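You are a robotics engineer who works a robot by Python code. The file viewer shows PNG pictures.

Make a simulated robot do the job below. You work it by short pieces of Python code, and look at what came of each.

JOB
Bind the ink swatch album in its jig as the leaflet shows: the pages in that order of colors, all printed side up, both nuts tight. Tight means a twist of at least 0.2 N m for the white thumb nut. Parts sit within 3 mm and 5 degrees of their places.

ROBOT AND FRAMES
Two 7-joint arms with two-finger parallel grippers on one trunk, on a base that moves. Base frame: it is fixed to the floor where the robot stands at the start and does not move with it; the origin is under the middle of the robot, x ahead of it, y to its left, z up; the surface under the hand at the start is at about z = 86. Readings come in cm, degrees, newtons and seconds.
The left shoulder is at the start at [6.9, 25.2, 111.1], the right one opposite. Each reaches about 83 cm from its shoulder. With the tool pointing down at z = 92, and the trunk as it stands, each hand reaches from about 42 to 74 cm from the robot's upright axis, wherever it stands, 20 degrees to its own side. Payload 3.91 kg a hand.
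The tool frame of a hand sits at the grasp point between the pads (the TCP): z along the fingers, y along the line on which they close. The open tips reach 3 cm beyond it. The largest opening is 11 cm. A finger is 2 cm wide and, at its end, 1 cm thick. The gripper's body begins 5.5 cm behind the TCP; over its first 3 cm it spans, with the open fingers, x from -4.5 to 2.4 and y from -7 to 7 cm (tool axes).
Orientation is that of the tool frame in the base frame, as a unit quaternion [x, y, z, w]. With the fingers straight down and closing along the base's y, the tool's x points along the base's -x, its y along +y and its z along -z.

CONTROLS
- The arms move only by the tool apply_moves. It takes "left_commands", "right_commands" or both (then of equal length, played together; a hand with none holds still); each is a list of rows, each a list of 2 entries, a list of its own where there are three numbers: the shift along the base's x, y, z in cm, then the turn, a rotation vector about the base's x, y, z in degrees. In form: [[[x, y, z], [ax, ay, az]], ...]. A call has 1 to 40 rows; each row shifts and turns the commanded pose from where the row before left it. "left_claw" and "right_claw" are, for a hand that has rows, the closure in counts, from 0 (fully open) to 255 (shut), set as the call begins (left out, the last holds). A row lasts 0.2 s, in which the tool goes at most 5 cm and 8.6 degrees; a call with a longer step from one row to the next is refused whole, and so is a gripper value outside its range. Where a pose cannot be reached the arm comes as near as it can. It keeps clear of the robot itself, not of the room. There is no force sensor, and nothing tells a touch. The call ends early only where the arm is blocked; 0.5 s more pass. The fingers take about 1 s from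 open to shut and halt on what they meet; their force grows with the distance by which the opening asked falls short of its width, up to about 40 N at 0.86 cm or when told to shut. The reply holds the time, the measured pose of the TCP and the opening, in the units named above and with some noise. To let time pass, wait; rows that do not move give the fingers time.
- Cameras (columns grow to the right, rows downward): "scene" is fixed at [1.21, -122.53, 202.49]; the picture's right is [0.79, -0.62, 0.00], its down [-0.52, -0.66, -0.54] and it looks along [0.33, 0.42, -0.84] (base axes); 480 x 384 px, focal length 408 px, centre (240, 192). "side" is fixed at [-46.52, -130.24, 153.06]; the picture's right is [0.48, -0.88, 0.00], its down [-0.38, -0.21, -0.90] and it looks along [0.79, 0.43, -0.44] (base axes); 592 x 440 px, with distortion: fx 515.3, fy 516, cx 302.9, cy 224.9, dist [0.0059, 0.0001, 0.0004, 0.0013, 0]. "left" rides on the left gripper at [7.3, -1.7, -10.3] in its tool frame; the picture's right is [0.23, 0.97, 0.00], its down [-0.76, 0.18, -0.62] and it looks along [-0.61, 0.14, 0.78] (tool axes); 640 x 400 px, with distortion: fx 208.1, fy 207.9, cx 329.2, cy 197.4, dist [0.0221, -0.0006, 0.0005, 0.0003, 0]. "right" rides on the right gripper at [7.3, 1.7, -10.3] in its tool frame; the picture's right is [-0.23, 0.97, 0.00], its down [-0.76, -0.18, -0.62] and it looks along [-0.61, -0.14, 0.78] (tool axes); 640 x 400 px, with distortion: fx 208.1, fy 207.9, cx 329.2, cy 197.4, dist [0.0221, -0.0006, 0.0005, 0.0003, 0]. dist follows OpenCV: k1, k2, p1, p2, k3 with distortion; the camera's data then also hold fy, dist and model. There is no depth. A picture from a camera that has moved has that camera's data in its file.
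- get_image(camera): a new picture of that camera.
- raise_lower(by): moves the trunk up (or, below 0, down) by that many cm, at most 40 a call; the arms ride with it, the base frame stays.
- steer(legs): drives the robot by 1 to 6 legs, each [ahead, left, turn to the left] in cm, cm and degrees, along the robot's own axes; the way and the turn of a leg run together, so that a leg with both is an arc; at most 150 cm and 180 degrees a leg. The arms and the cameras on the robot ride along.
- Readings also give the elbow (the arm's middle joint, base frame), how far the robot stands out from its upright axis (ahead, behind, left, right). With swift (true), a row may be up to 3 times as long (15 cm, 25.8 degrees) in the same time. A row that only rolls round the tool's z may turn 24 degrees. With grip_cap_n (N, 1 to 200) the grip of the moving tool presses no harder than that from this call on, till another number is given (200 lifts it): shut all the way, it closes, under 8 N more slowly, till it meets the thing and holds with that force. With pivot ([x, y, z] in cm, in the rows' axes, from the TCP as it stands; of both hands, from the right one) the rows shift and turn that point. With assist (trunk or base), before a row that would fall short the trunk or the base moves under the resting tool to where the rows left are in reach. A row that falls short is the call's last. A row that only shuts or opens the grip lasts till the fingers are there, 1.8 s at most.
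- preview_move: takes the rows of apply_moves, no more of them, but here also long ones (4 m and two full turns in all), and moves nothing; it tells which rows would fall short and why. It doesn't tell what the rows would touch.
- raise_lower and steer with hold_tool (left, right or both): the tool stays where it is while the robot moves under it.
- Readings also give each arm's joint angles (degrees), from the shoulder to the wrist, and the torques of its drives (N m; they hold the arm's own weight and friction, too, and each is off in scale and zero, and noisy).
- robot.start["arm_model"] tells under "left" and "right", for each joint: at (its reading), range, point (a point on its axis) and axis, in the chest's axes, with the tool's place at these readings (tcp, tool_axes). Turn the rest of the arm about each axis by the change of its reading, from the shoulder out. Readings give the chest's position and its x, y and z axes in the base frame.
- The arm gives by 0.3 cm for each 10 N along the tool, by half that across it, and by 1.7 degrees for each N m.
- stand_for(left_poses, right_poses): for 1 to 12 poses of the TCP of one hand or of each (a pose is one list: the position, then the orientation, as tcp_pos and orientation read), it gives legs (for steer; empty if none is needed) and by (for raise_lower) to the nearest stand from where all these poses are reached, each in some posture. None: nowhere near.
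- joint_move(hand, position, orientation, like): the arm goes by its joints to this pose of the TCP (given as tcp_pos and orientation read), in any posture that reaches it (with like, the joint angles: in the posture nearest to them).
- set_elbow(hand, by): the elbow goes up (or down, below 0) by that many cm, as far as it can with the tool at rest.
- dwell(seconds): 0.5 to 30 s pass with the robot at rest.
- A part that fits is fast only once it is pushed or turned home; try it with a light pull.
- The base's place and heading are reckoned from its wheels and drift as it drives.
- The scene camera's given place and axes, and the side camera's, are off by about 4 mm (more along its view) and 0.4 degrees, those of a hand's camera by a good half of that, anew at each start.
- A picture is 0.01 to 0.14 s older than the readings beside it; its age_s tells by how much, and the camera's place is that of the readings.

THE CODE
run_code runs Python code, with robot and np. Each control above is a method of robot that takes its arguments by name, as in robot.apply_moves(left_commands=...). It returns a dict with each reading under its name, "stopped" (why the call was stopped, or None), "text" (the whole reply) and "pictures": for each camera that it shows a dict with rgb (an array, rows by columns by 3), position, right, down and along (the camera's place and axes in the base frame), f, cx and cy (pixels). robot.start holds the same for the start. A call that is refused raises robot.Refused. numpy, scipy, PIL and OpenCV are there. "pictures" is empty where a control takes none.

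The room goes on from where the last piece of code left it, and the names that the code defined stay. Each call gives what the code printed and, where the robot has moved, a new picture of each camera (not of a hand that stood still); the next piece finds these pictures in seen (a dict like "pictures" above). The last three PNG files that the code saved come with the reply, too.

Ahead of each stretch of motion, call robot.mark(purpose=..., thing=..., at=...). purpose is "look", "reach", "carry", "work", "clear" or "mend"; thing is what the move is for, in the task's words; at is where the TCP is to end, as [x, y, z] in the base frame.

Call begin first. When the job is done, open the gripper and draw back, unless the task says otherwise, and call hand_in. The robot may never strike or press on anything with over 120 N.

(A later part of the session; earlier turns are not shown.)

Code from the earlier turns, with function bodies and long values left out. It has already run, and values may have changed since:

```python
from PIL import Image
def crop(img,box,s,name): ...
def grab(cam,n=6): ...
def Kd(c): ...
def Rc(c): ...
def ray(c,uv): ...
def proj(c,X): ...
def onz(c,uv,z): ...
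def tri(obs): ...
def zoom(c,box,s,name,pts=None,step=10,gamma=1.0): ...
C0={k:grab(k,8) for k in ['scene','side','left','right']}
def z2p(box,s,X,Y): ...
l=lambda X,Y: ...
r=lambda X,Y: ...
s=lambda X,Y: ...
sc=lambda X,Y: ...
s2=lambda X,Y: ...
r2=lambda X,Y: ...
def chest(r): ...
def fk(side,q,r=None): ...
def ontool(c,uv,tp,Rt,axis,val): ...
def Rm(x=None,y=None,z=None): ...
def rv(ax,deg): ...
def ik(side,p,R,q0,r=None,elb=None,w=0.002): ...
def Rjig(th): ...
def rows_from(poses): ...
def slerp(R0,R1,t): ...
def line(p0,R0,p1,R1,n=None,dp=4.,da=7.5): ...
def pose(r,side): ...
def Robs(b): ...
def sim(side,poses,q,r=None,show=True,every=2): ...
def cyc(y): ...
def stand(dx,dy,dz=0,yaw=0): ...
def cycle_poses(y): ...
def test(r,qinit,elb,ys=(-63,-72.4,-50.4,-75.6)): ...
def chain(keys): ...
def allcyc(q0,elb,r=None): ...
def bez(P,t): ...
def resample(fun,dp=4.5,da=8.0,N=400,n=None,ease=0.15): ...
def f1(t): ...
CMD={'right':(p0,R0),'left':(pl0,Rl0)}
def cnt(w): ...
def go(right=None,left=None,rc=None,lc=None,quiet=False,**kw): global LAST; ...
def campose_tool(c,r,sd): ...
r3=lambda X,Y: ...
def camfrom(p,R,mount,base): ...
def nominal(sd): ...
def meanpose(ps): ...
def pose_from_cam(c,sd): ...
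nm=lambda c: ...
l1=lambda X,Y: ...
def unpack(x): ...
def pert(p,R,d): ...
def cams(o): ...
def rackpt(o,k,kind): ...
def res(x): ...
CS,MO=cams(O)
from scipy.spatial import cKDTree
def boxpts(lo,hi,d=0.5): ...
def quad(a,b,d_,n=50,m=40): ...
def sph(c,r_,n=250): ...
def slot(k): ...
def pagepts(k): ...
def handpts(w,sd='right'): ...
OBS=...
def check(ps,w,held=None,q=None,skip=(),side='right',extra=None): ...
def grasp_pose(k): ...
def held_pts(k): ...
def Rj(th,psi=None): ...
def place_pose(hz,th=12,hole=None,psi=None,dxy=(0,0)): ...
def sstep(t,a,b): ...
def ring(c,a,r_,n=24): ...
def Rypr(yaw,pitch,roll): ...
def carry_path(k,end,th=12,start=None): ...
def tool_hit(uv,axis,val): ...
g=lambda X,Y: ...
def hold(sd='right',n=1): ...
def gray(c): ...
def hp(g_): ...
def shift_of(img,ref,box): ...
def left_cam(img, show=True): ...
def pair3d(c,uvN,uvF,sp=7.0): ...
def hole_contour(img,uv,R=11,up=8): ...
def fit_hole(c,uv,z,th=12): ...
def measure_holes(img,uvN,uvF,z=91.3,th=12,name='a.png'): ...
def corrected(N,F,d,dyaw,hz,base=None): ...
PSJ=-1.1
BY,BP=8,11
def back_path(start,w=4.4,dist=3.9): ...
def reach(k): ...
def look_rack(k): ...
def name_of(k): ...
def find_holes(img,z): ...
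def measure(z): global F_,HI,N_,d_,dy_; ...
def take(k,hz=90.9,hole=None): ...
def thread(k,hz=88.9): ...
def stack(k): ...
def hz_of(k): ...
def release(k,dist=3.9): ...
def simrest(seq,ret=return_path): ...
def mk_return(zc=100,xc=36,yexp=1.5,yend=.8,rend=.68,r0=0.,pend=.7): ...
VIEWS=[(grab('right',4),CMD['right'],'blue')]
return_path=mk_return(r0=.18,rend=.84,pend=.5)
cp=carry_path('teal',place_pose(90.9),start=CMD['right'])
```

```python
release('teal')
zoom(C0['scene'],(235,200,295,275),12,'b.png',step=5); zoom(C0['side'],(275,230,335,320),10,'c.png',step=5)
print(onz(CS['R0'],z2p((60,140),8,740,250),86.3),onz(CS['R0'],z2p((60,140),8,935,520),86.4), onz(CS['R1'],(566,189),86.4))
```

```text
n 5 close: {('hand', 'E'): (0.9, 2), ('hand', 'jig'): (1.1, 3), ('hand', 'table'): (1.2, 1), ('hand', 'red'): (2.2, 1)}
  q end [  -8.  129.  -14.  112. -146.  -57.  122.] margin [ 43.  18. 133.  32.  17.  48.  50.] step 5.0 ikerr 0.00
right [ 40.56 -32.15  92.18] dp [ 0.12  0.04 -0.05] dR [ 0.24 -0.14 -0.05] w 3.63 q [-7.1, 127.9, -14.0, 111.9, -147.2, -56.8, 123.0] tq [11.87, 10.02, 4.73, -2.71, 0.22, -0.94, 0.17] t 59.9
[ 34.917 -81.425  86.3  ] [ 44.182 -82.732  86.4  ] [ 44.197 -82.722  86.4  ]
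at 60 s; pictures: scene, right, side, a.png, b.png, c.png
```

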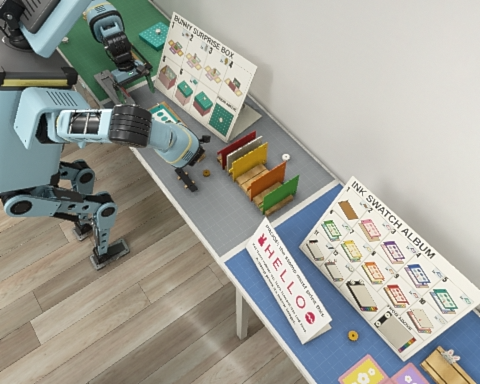

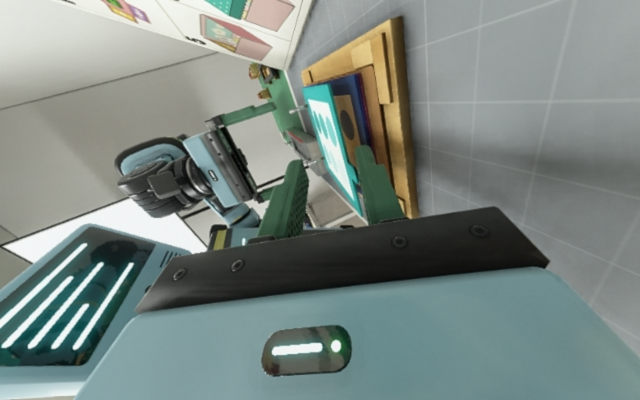

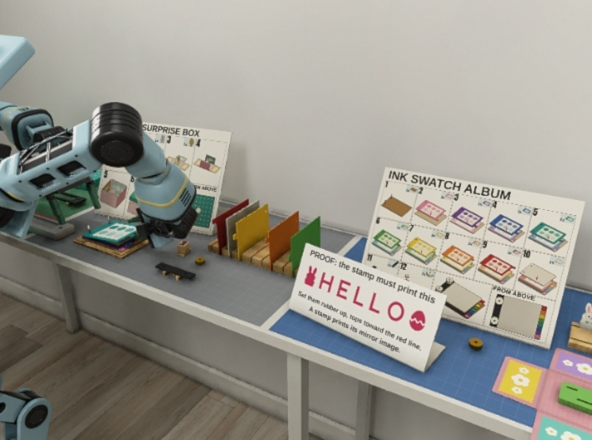

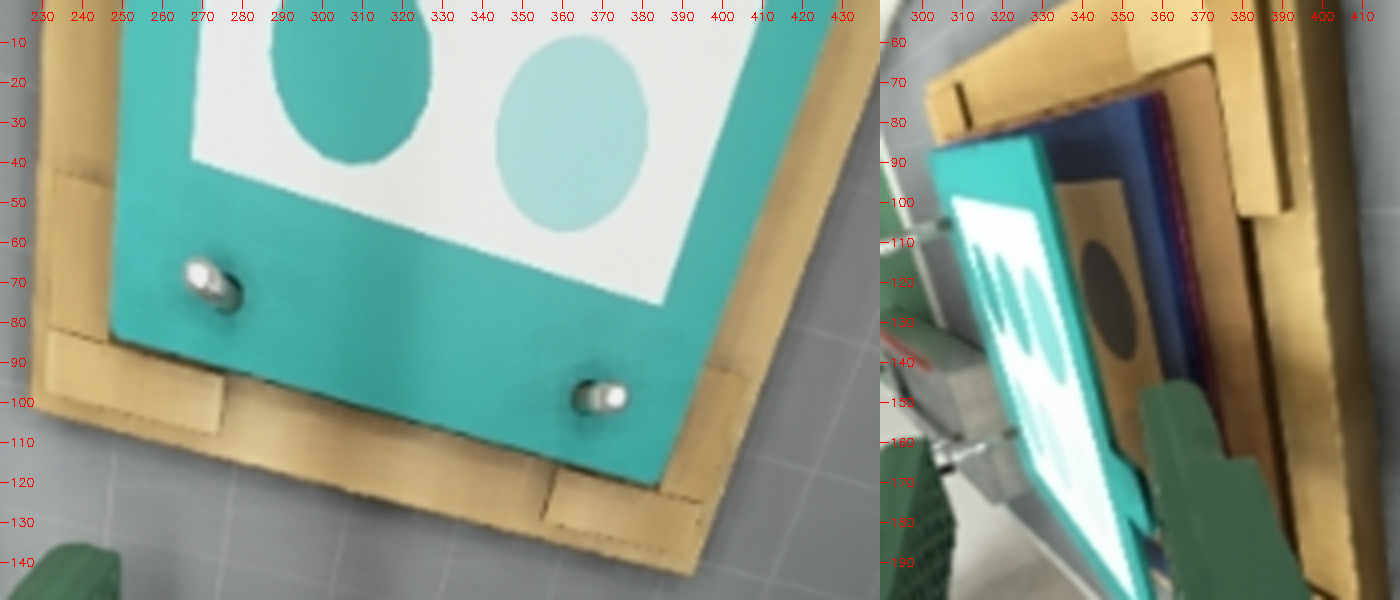

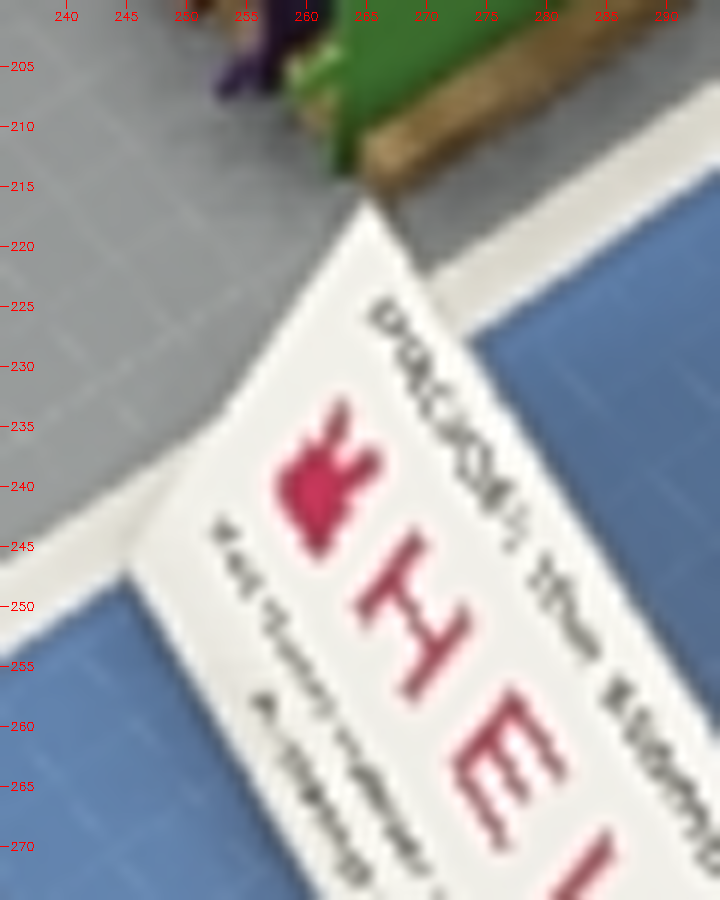

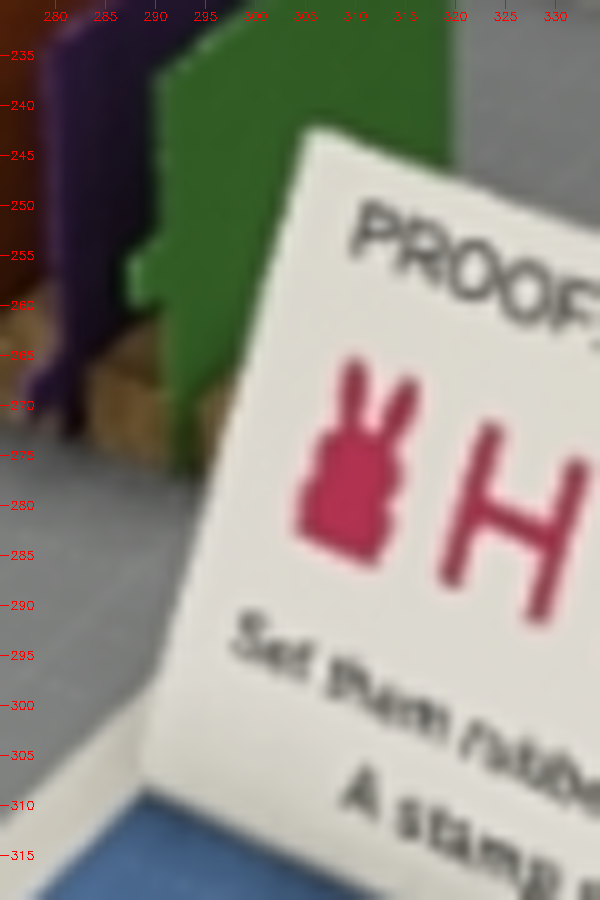

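```python
p,R=CMD['right']; e=(p+np.array([-0.4,-1.6,0.1]),R)
ps=line(p,R,*e,n=2); check(ps,3.6)
robot.mark(purpose='clear',thing='teal page',at=list(e[0]))
go(right=ps)
a=zoom(grab('left',4),(220,0,440,150),4,None); b=zoom(grab('right',4),(290,50,420,200),4,None); Image.fromarray(np.hstack([a,b])).save('a.png')
sb=tri([(CS['R0'],z2p((60,140),8,740,250)),(CS['SC'],(244.5,246)),(CS['S'],(288.5,307))]); stp=tri([(CS['R0'],z2p((60,140),8,500,820)),(CS['SC'],(265,215.5)),(CS['S'],(305.3,242))]); print(sb,stp)
OBS['sign']=np.vstack([quad(sb[0],sb[0]+[-4.5,-31,0],stp[0],60,60),quad(sb[0],sb[0]+[-4.5,-31,0],[44.2,-82.7,86.4])])
rp=return_path(CMD['right'],'green'); qs=check(rp,1.8,skip=['green']);print(np.array([p for p,R in rp]).round(1).tolist())
cp=carry_path('green',place_pose(90.9)); qs=check(cp,.2,held_pts('green'),q=qs[-1],skip=['green','table','rackbase'])
```

```text
n 2 close: {('hand', 'E'): (1.1, 2), ('hand', 'jig'): (1.2, 0), ('hand', 'table'): (2.3, 0)}
  q end [  -5.  128.  -17.  111. -148.  -59.  123.] margin [ 59.  19. 130.  32.  16.  56.  49.] step 1.0 ikerr 0.00
right [ 40.09 -33.81  92.31] dp [ 0.05 -0.02 -0.02] dR [ 0.34 -0.15 -0.05] w 3.63 q [-7.1, 128.5, -16.8, 110.0, -146.9, -60.1, 121.6] tq [12.46, 9.48, 4.07, -2.49, 0.16, -0.82, 0.19] t 60.7
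(array([ 34.928, -81.344,  86.446]), [array([-0.1,  0.3]), array([0.5, 0.2]), array([-0.8,  0.4])]) (array([ 41.267, -82.281, 100.17 ]), [array([0.2, 0.2]), array([-0.1,  0.5]), array([-0.1, -0.1])])
n 24 close: {('hand', 'E'): (1.1, 0), ('hand', 'jig'): (2.1, 0), ('hand', 'red'): (1.6, 3), ('hand', 'table'): (1.8, 22), ('hand', 'sign'): (0.2, 21)}
  q end [  44.   94.  -60.   65. -112.  -50.   36.] margin [60. 17. 72. 26. 17. 37. 50.] step 10.0 ikerr 0.00
[[40.0, -33.8, 92.3], [39.6, -34.3, 93.1], [38.9, -35.2, 94.2], [38.0, -38.0, 95.6], [37.4, -41.5, 96.6], [36.9, -45.1, 97.2], [36.6, -48.7, 97.5], [36.4, -52.4, 97.7], [36.2, -56.0, 97.7], [36.1, -59.1, 97.5], [36.0, -61.8, 97.3], [36.0, -64.2, 97.0], [36.1, -66.3, 96.6], [36.1, -68.1, 96.3], [36.3, -69.7, 95.9], [36.4, -71.2, 95.4], [36.6, -72.4, 95.0], [36.8, -73.4, 94.6], [37.2, -74.4, 94.1], [37.8, -75.1, 93.6], [40.5, -75.7, 93.0], [42.7, -75.8, 93.0], [44.3, -75.8, 93.0], [45.4, -75.8, 93.0], [45.9, -75.8, 93.0]]
n 24 close: {('hand', 'sign'): (0.4, 0), ('hand', 'red'): (1.9, 23), ('held', 'posts'): (0.4, 24), ('hand', 'E'): (2.1, 24)}
  q end [ -18.  131.   -5.  107. -144.  -70.  120.] margin [48. 16. 80. 36. 19. 36. 47.] step 9.0 ikerr 0.00
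at 61 s; pictures: scene, right, side, a.png
```

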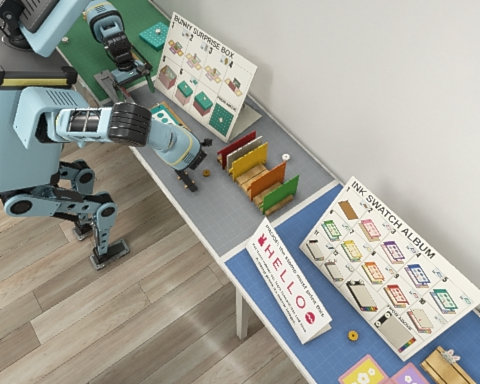

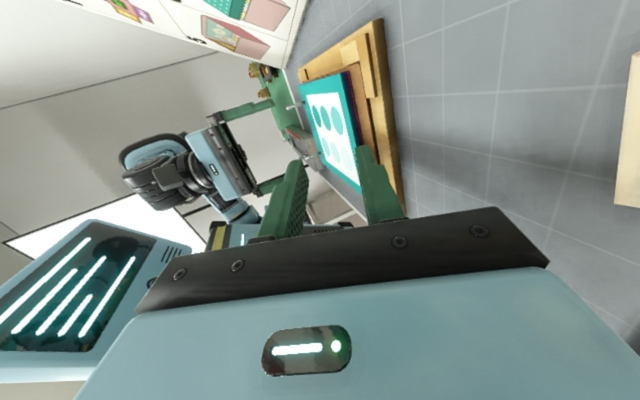

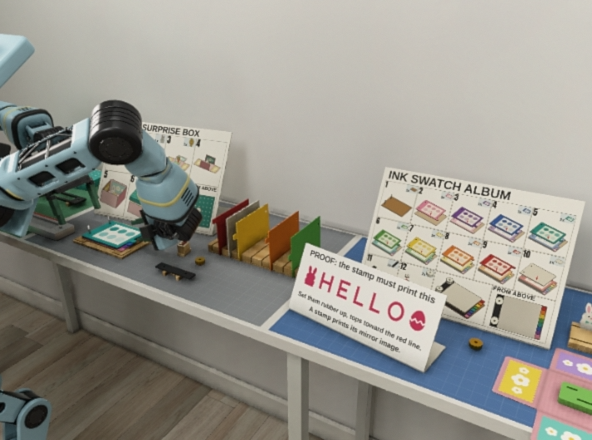

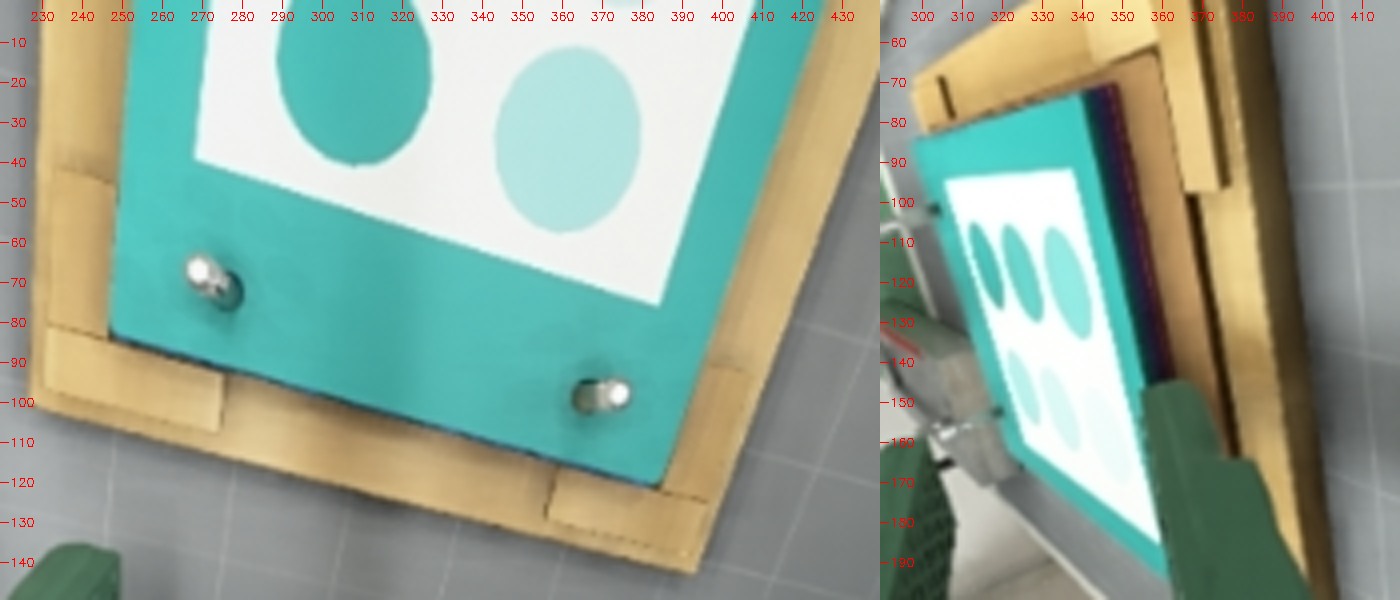

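```python
rp=return_path(CMD['right'],'green'); n=len(rp)
offs=np.concatenate([np.linspace(0,.45,n-4),[.4,.3,.12,.05]]); yw=np.concatenate([np.linspace(0,-3,n-4),[-2.5,-1.6,-.5,0]])
rp=[(p+[0,o,0],rv([0,0,1],a)@R) for (p,R),o,a in zip(rp,offs,yw)]
check(rp[:-2],1.8,skip=['green']); check(rp,1.8,skip=['green'])
txt=robot.preview_move(right_commands=rows_from(rp))['text']; print(txt)
if txt=='every row is in reach':
    robot.mark(purpose='reach',thing='green page',at=list(rp[-1][0]))
    go(right=rp,rc=cnt(1.8)); look_rack('green')
    VIEWS.append((grab('right',4),CMD['right'],'green'))
    sc_=grab('scene',4); zoom(sc_,(200,170,300,275),10,'b.png'); print(shift_of(sc_,C0['scene'],(255,250,320,330)))
```

```text
n 22 close: {('hand', 'E'): (1.1, 0), ('hand', 'jig'): (2.1, 0), ('hand', 'red'): (1.7, 3), ('hand', 'table'): (1.8, 22), ('hand', 'sign'): (0.8, 22)}
  q end [  42.   97.  -63.   70. -105.  -52.   31.] margin [60. 17. 71. 26. 17. 38. 50.] step 10.0 ikerr 0.00
n 24 close: {('hand', 'E'): (1.1, 0), ('hand', 'jig'): (2.1, 0), ('hand', 'red'): (1.7, 3), ('hand', 'table'): (1.8, 22), ('hand', 'sign'): (0.5, 24)}
  q end [  43.   94.  -60.   66. -112.  -50.   36.] margin [60. 17. 71. 26. 17. 38. 50.] step 10.0 ikerr 0.00
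every row is in reach
right [ 46.   -75.72  92.84] dp [ 0.07  0.08 -0.16] dR [-0.08  0.   -0.22] w 1.83 q [43.7, 93.7, -60.1, 65.8, -111.6, -49.9, 35.4] tq [7.41, 19.25, 6.34, -4.13, 0.23, -0.83, 0.22] t 65.8
(array([ 0.002, -0.001]), 0.9998121206582404)
at 66 s; pictures: scene, right, side, a.png, b.png
```

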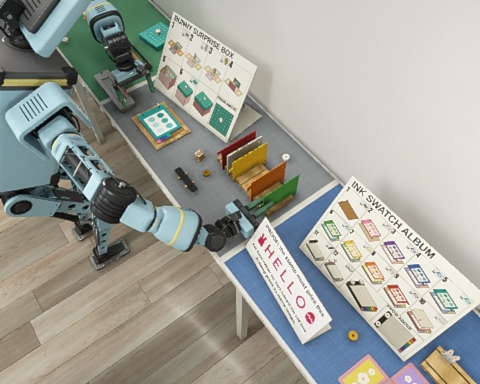

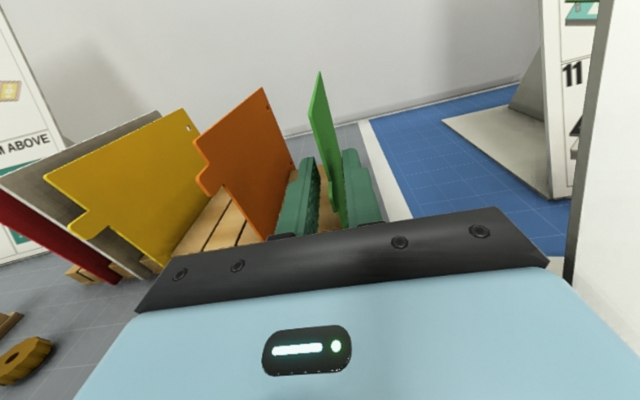

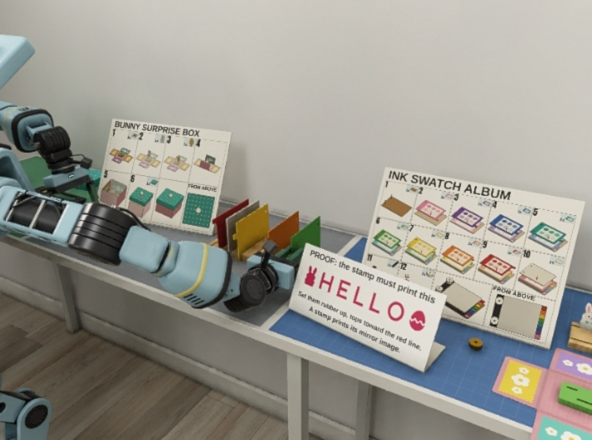

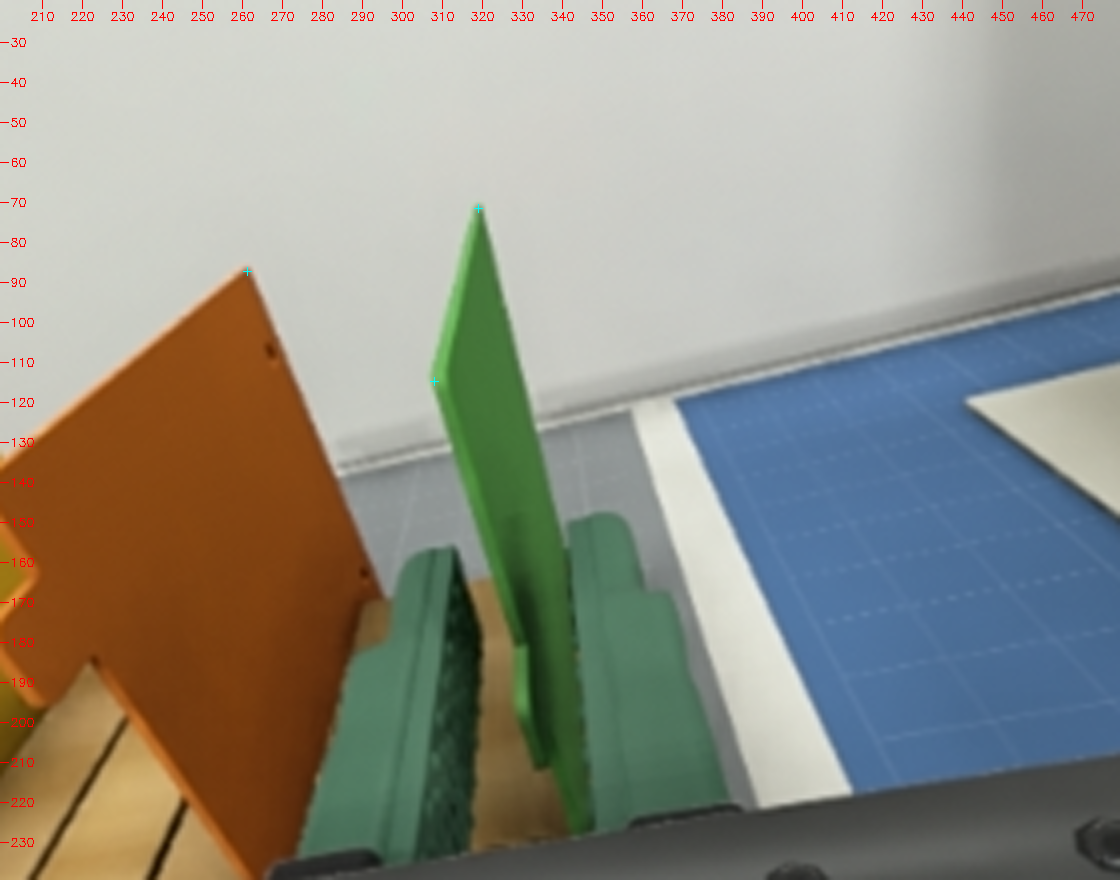

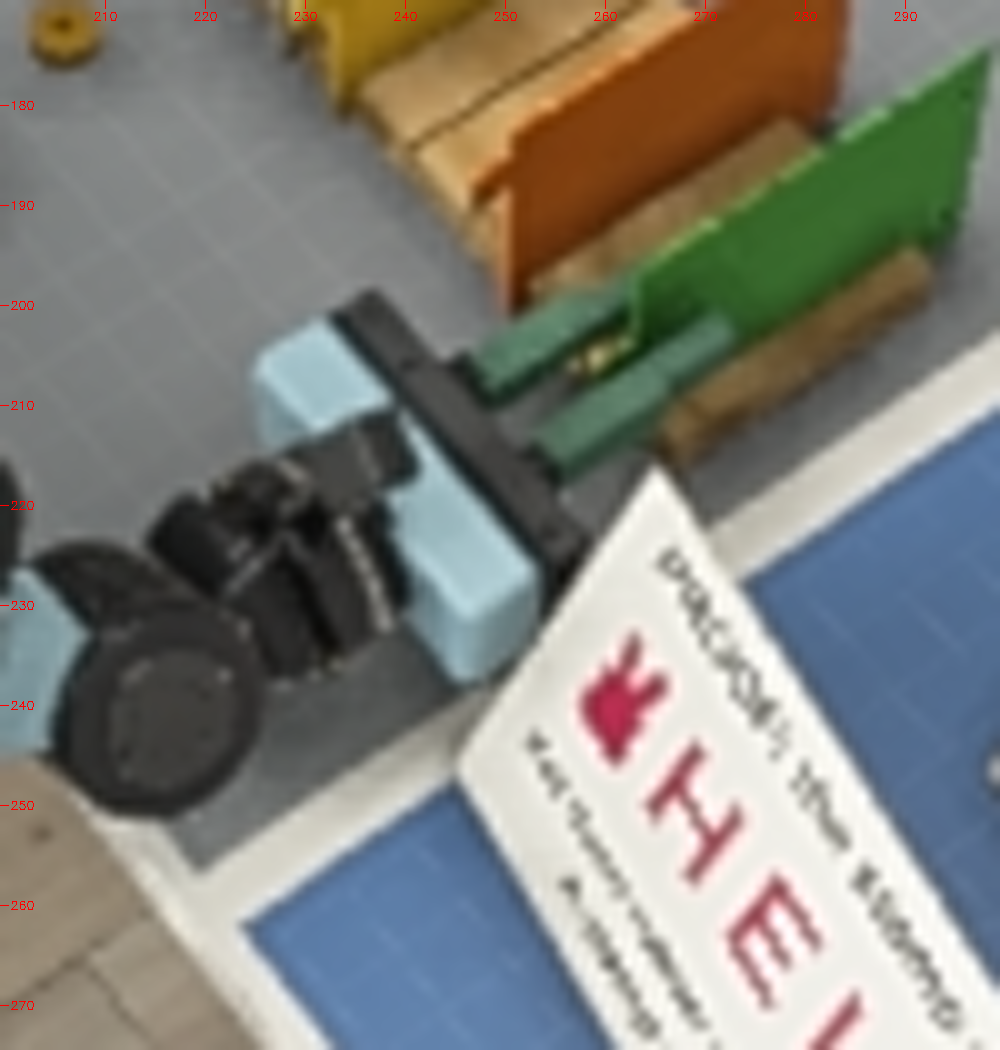

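```python
cp=carry_path('green',place_pose(90.9),start=CMD['right'])
T_=cKDTree(OBS['sign']); H_=handpts(.2)
ds=[round(float(T_.query(p+H_@R.T)[0].min()),1) for p,R in cp]; print(ds)
if min(ds[5:])>0.9:
    HOLE=np.array([-0.85,0.04,13.53]); take('green')
```

```text
[0.5, 0.5, 0.5, 0.7, 3.2, 5.9, 7.4, 9.4, 11.4, 13.2, 14.5, 15.7, 15.7, 16.0, 16.7, 17.8, 18.5, 19.0, 19.9, 21.0, 22.8, 25.6, 28.2, 29.3, 29.5]
n 24 close: {('hand', 'sign'): (0.5, 2), ('hand', 'red'): (2.0, 19), ('held', 'posts'): (0.3, 24), ('hand', 'E'): (2.1, 24)}
  q end [ -18.  131.   -5.  107. -143.  -69.  120.] margin [48. 16. 80. 36. 19. 36. 47.] step 9.0 ikerr 0.00
right [ 46.   -75.85  92.9 ] dp [ 0.07 -0.05 -0.1 ] dR [-0.32  0.   -0.3 ] w 0.12 q [43.7, 93.7, -60.0, 65.7, -111.7, -49.9, 35.4] tq [7.31, 18.43, 6.24, -3.32, 0.02, -1.12, 0.3] t 66.3
right [ 41.45 -29.03  93.74] dp [ 0.06 -0.05 -0.01] dR [-0.09  0.01  0.37] w 0.1 q [-18.0, 128.8, -2.9, 106.5, -146.1, -68.2, 122.1] tq [13.07, 7.38, 4.62, -2.17, 0.41, -0.82, 0.16] t 71.6
left shifts [([0.85, 0.2], 0.98), ([0.25, 0.01], 0.98), ([0.41, -0.23], 0.98), ([1.11, 0.49], 0.99), ([0.9, -0.1], 0.98)] d [ 0.052  0.015  0.06  -0.047  0.022 -0.002]
holes [ 37.314 -15.76   90.908] [ 44.313 -15.865  90.908] dia [0.606 0.591] [0.564 0.601]
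needed shift [-0.015  0.073 -0.569] yaw -0.26
hole mid in tool [-0.833  0.048 13.457]
at 72 s; pictures: scene, right, side, a.png
```

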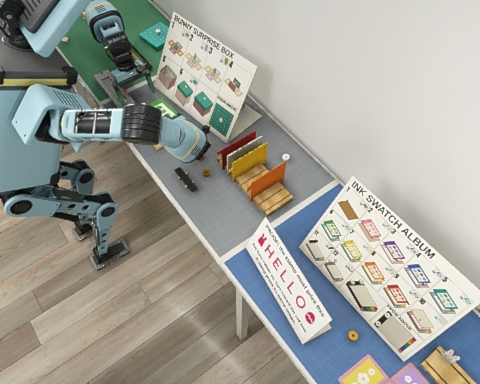

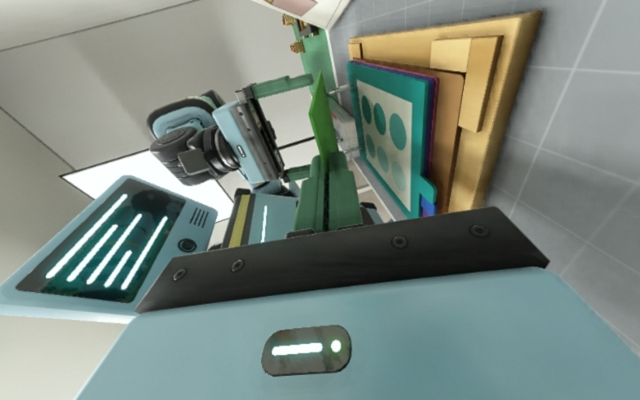

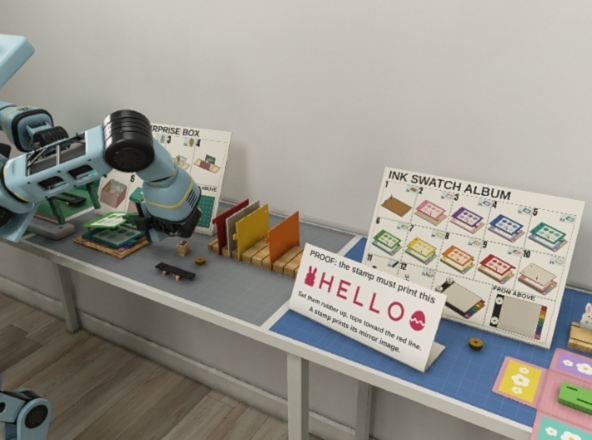

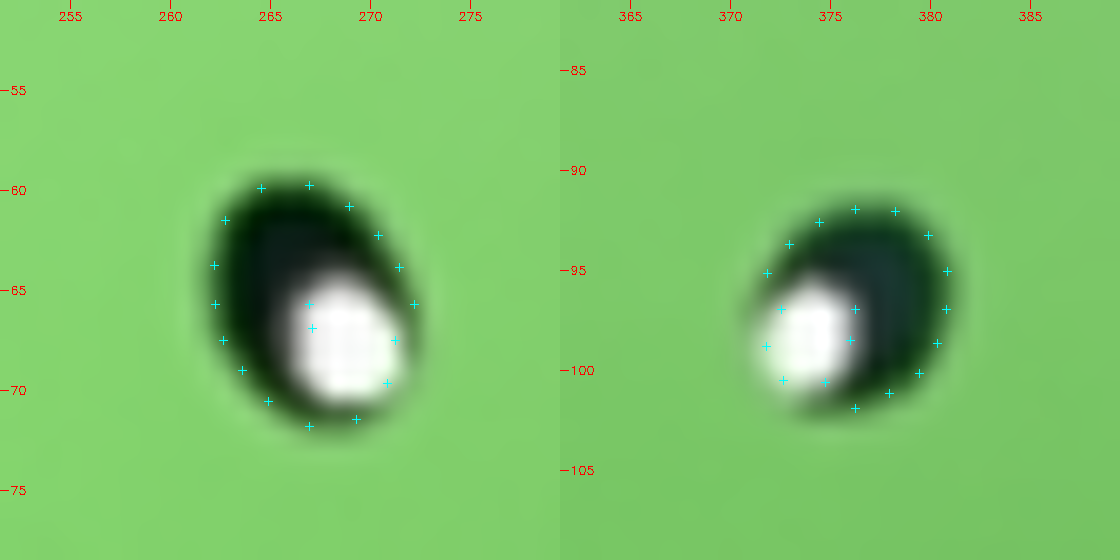

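```python
thread('green',hz_of('green'))
def back_path(start,w=4.4,dist=3.9):
    p,R=start; piv=np.array([0,w/2+.5,2.8]); c=p+R@piv
    e=c+rv([0,0,1],PSJ)@np.array([-0.6-(dist-3.9)*.3,-dist,0.15+(dist-3.9)*.08]); Re=rv([0,0,1],-BY)@rv(Rj(12)[:,0],-BP)@R
    def f(t):
        Rt=slerp(R,Re,1-(1-t)**(1.5*dist/3.9)); return c+(e-c)*t-Rt@piv,Rt
    return [start]+resample(f,dp=1.8,da=6,ease=.25)
qs=check(back_path(CMD['right'],3.2,5.5),3.2)
```

```text
right [ 41.38 -28.96  91.69] dp [ 0.04 -0.05 -0.05] dR [-0.09 -0.01  0.36] w 0.1 q [-22.5, 128.6, -0.9, 105.2, -145.8, -67.7, 119.9] tq [13.75, 6.63, 4.24, -2.19, 0.32, -0.9, 0.17] t 73.1
n 6 close: {('hand', 'E'): (0.9, 2), ('hand', 'jig'): (1.3, 0), ('hand', 'table'): (1.2, 0), ('hand', 'red'): (2.2, 1)}
  q end [  -6.  130.  -18.  111. -146.  -61.  121.] margin [ 44.  17. 129.  32.  18.  48.  51.] step 6.0 ikerr 0.00
at 73 s; pictures: scene, right, side, a.png
```

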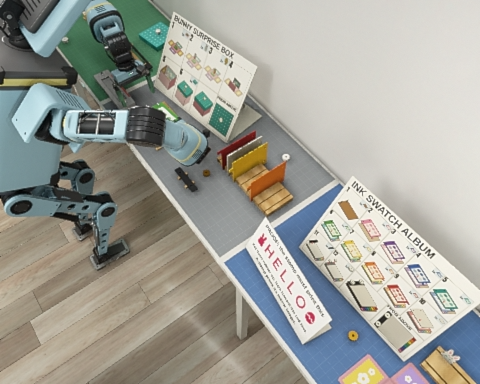

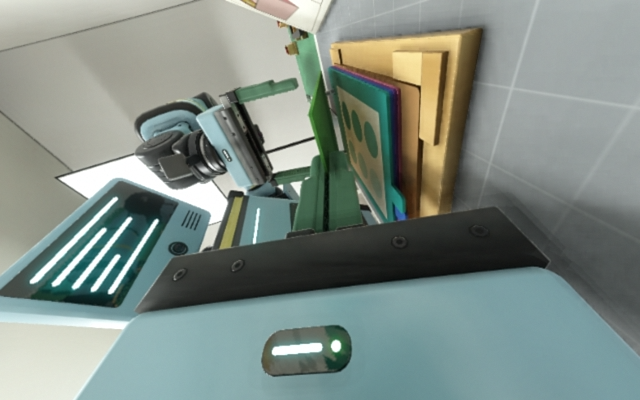

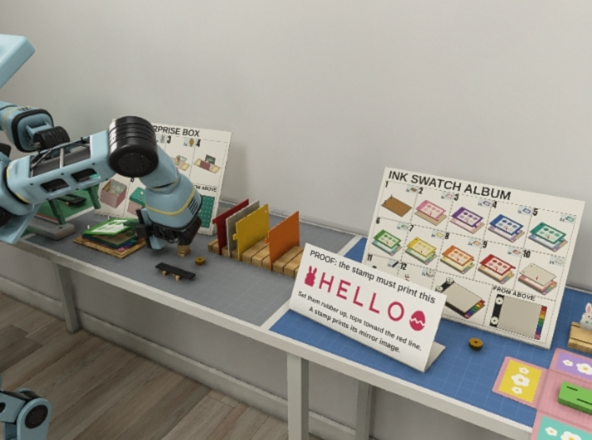

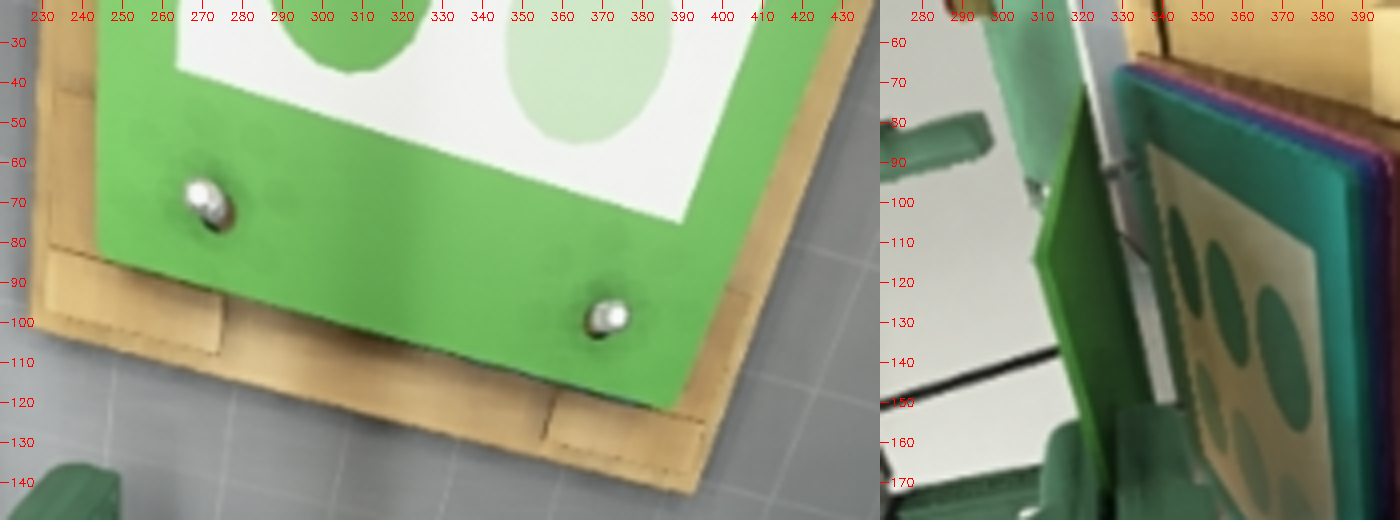

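```python
release('green',5.5)
```

```text
n 6 close: {('hand', 'E'): (0.9, 2), ('hand', 'jig'): (1.3, 0), ('hand', 'table'): (1.2, 0), ('hand', 'red'): (2.2, 1)}
  q end [  -6.  130.  -18.  111. -146.  -61.  121.] margin [ 44.  17. 129.  32.  18.  48.  51.] step 6.0 ikerr 0.00
right [ 40.07 -33.83  92.36] dp [ 0.15 -0.01 -0.05] dR [ 0.01  0.13 -0.04] w 3.23 q [-6.7, 129.4, -17.5, 110.3, -146.2, -60.5, 121.2] tq [12.41, 10.37, 4.03, -2.81, 0.18, -0.87, 0.23] t 75.1
at 75 s; pictures: scene, right, side, a.png
```

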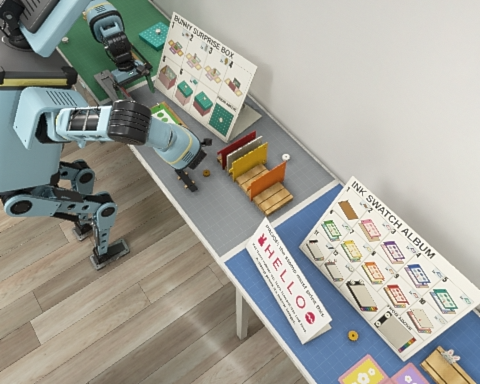

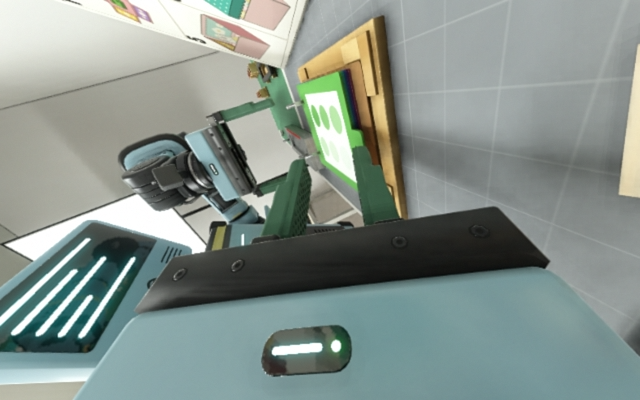

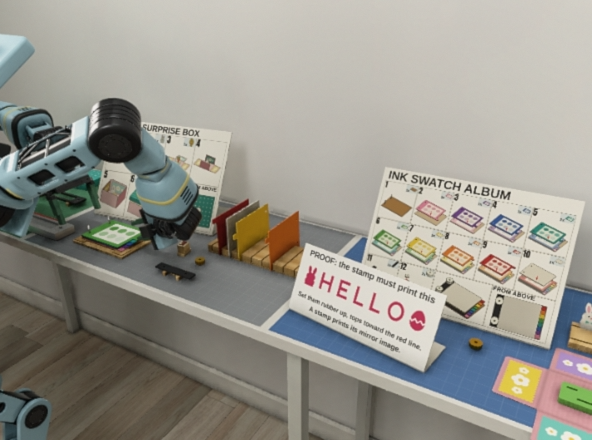

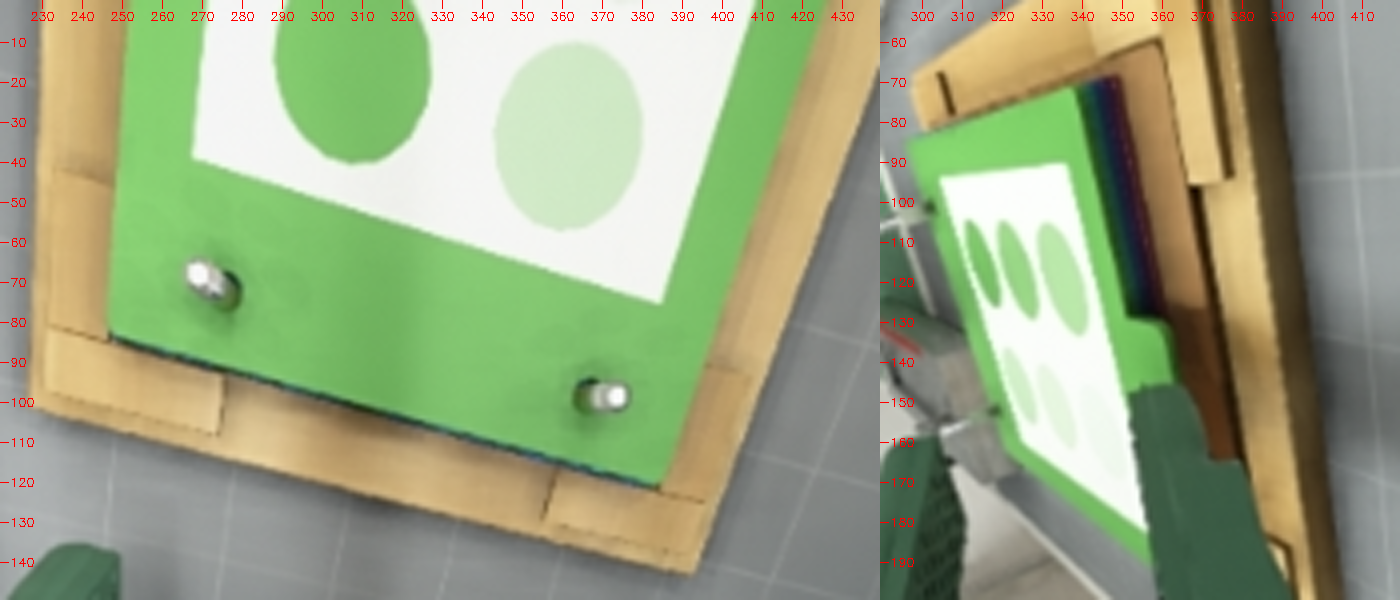

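```python
reach('yellow'); VIEWS.append((grab('right',4),CMD['right'],'yellow'))
```

```text
n 23 close: {('hand', 'E'): (1.3, 0), ('hand', 'jig'): (2.2, 0), ('hand', 'red'): (2.5, 3), ('hand', 'bar'): (0.9, 19), ('hand', 'table'): (1.8, 22), ('hand', 'cover'): (0.6, 23), ('hand', 'ynut'): (1.7, 22)}
  q end [ 45. 103. -64. 105. -80. -49.  -5.] margin [60. 17. 70. 23. 18. 46. 51.] step 10.0 ikerr 0.00
right [ 46.44 -59.98  92.94] dp [ 0.18 -0.05 -0.06] dR [0.   0.16 0.19] w 1.83 q [51.6, 102.2, -69.0, 104.6, -81.2, -47.1, -5.4] tq [6.29, 14.59, 6.39, -1.81, -0.23, -1.01, 0.21] t 80.1
at 80 s; pictures: scene, right, side, a.png
```

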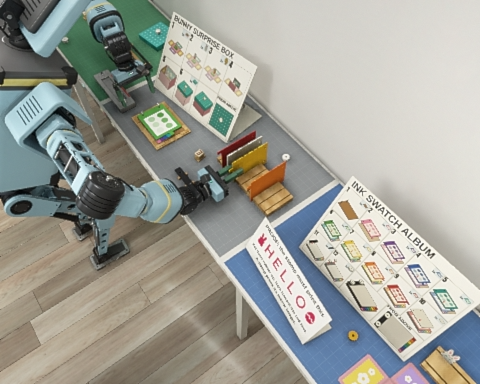

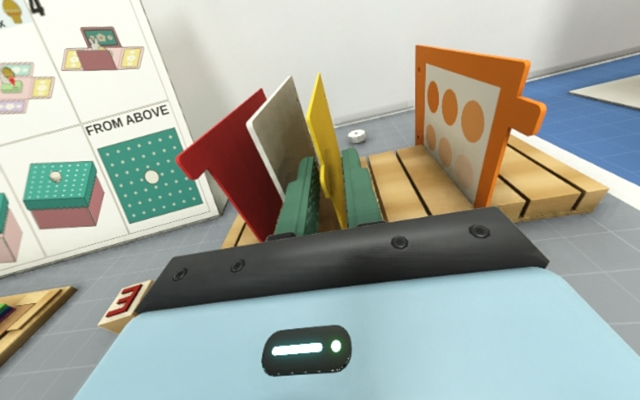

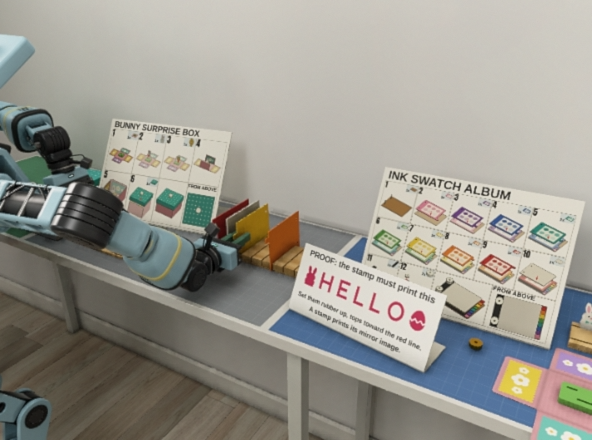

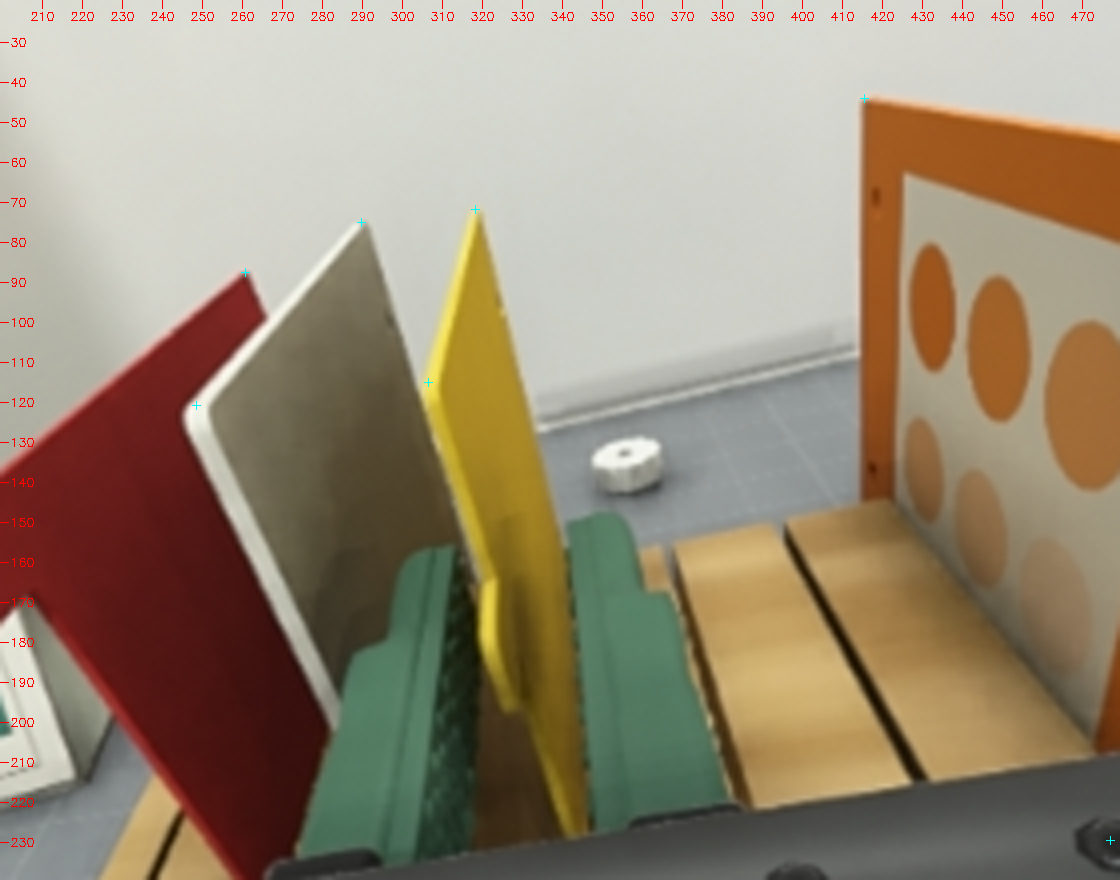

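```python
HOLE=np.array([-0.88,0.04,13.48]); take('yellow')
```

```text
n 24 close: {('hand', 'bar'): (2.2, 0), ('hand', 'ynut'): (1.7, 0), ('hand', 'cover'): (1.3, 0), ('hand', 'red'): (2.1, 23), ('held', 'posts'): (0.3, 24), ('hand', 'E'): (2.1, 24)}
  q end [ -18.  132.   -5.  107. -143.  -70.  119.] margin [48. 15. 78. 25. 20. 39. 48.] step 12.0 ikerr 0.00
right [ 46.45 -60.    92.91] dp [ 0.19 -0.07 -0.09] dR [0.   0.16 0.02] w 0.14 q [51.6, 102.2, -69.0, 104.6, -81.2, -47.1, -5.4] tq [6.32, 15.84, 6.61, -1.42, -0.26, -1.06, 0.17] t 80.6
right [ 41.59 -28.93  93.74] dp [ 0.16  0.   -0.  ] dR [0.07 0.08 0.28] w 0.11 q [-18.0, 128.2, -2.1, 106.5, -146.8, -67.8, 122.9] tq [14.17, 7.0, 4.19, -1.9, 0.38, -0.85, 0.15] t 85.9
left shifts [([0.9, 0.28], 0.98), ([0.26, 0.09], 0.98), ([0.44, -0.11], 0.98), ([1.16, 0.67], 0.99), ([0.92, 0.01], 0.97)] d [ 0.054  0.015  0.058 -0.071  0.017 -0.003]
holes [ 37.327 -15.757  90.923] [ 44.326 -15.877  90.923] dia [0.59  0.592] [0.568 0.582]
needed shift [-0.028  0.077 -0.584] yaw -0.14
hole mid in tool [-0.851  0.034 13.4  ]
at 86 s; pictures: scene, right, side, a.png
```

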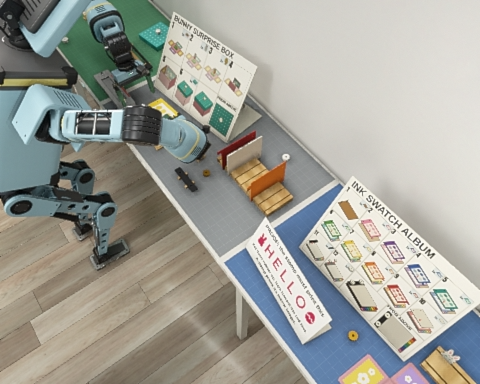

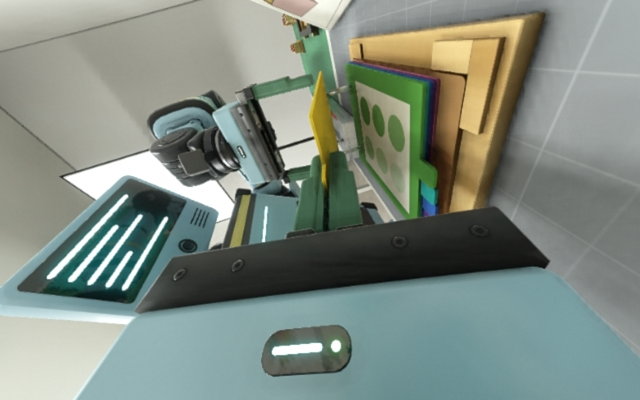

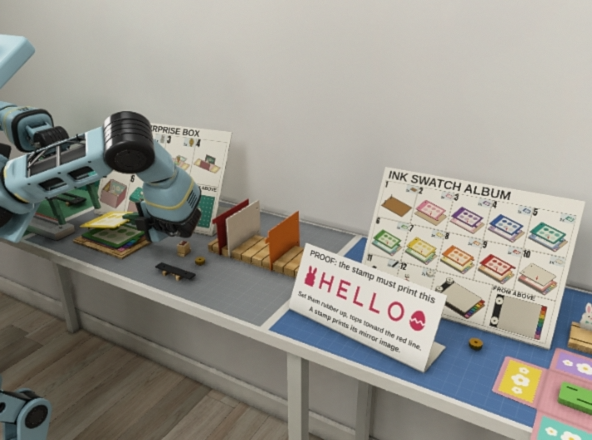

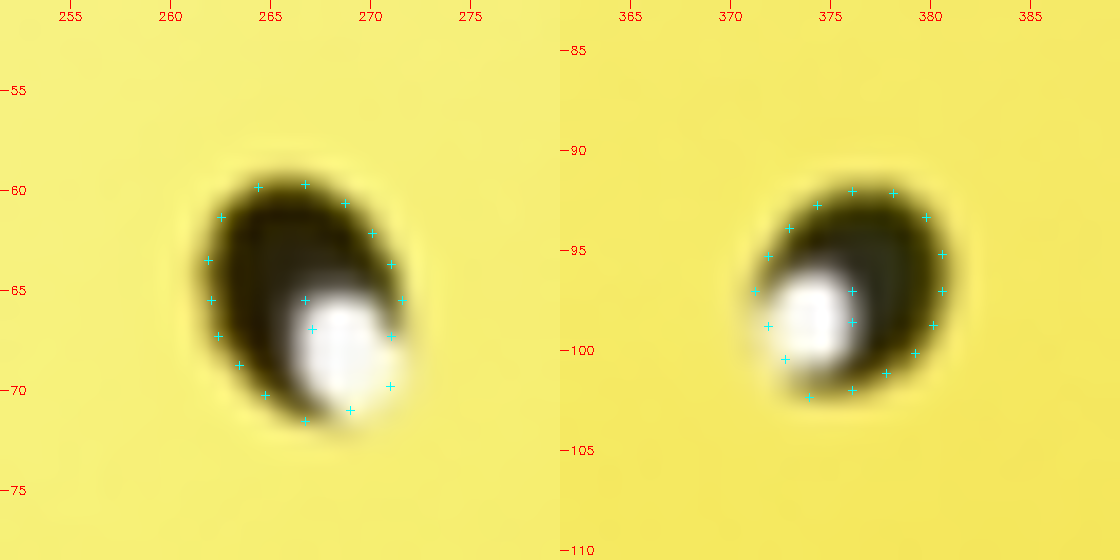

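```python
thread('yellow',hz_of('yellow'))
```

```text
right [ 41.46 -28.92  91.71] dp [ 0.08 -0.07 -0.01] dR [0.07 0.15 0.27] w 0.11 q [-22.5, 128.0, -0.2, 105.3, -146.5, -67.3, 120.6] tq [13.35, 7.4, 4.73, -2.38, 0.28, -0.92, 0.15] t 87.2
at 87 s; pictures: scene, right, side, a.png
```

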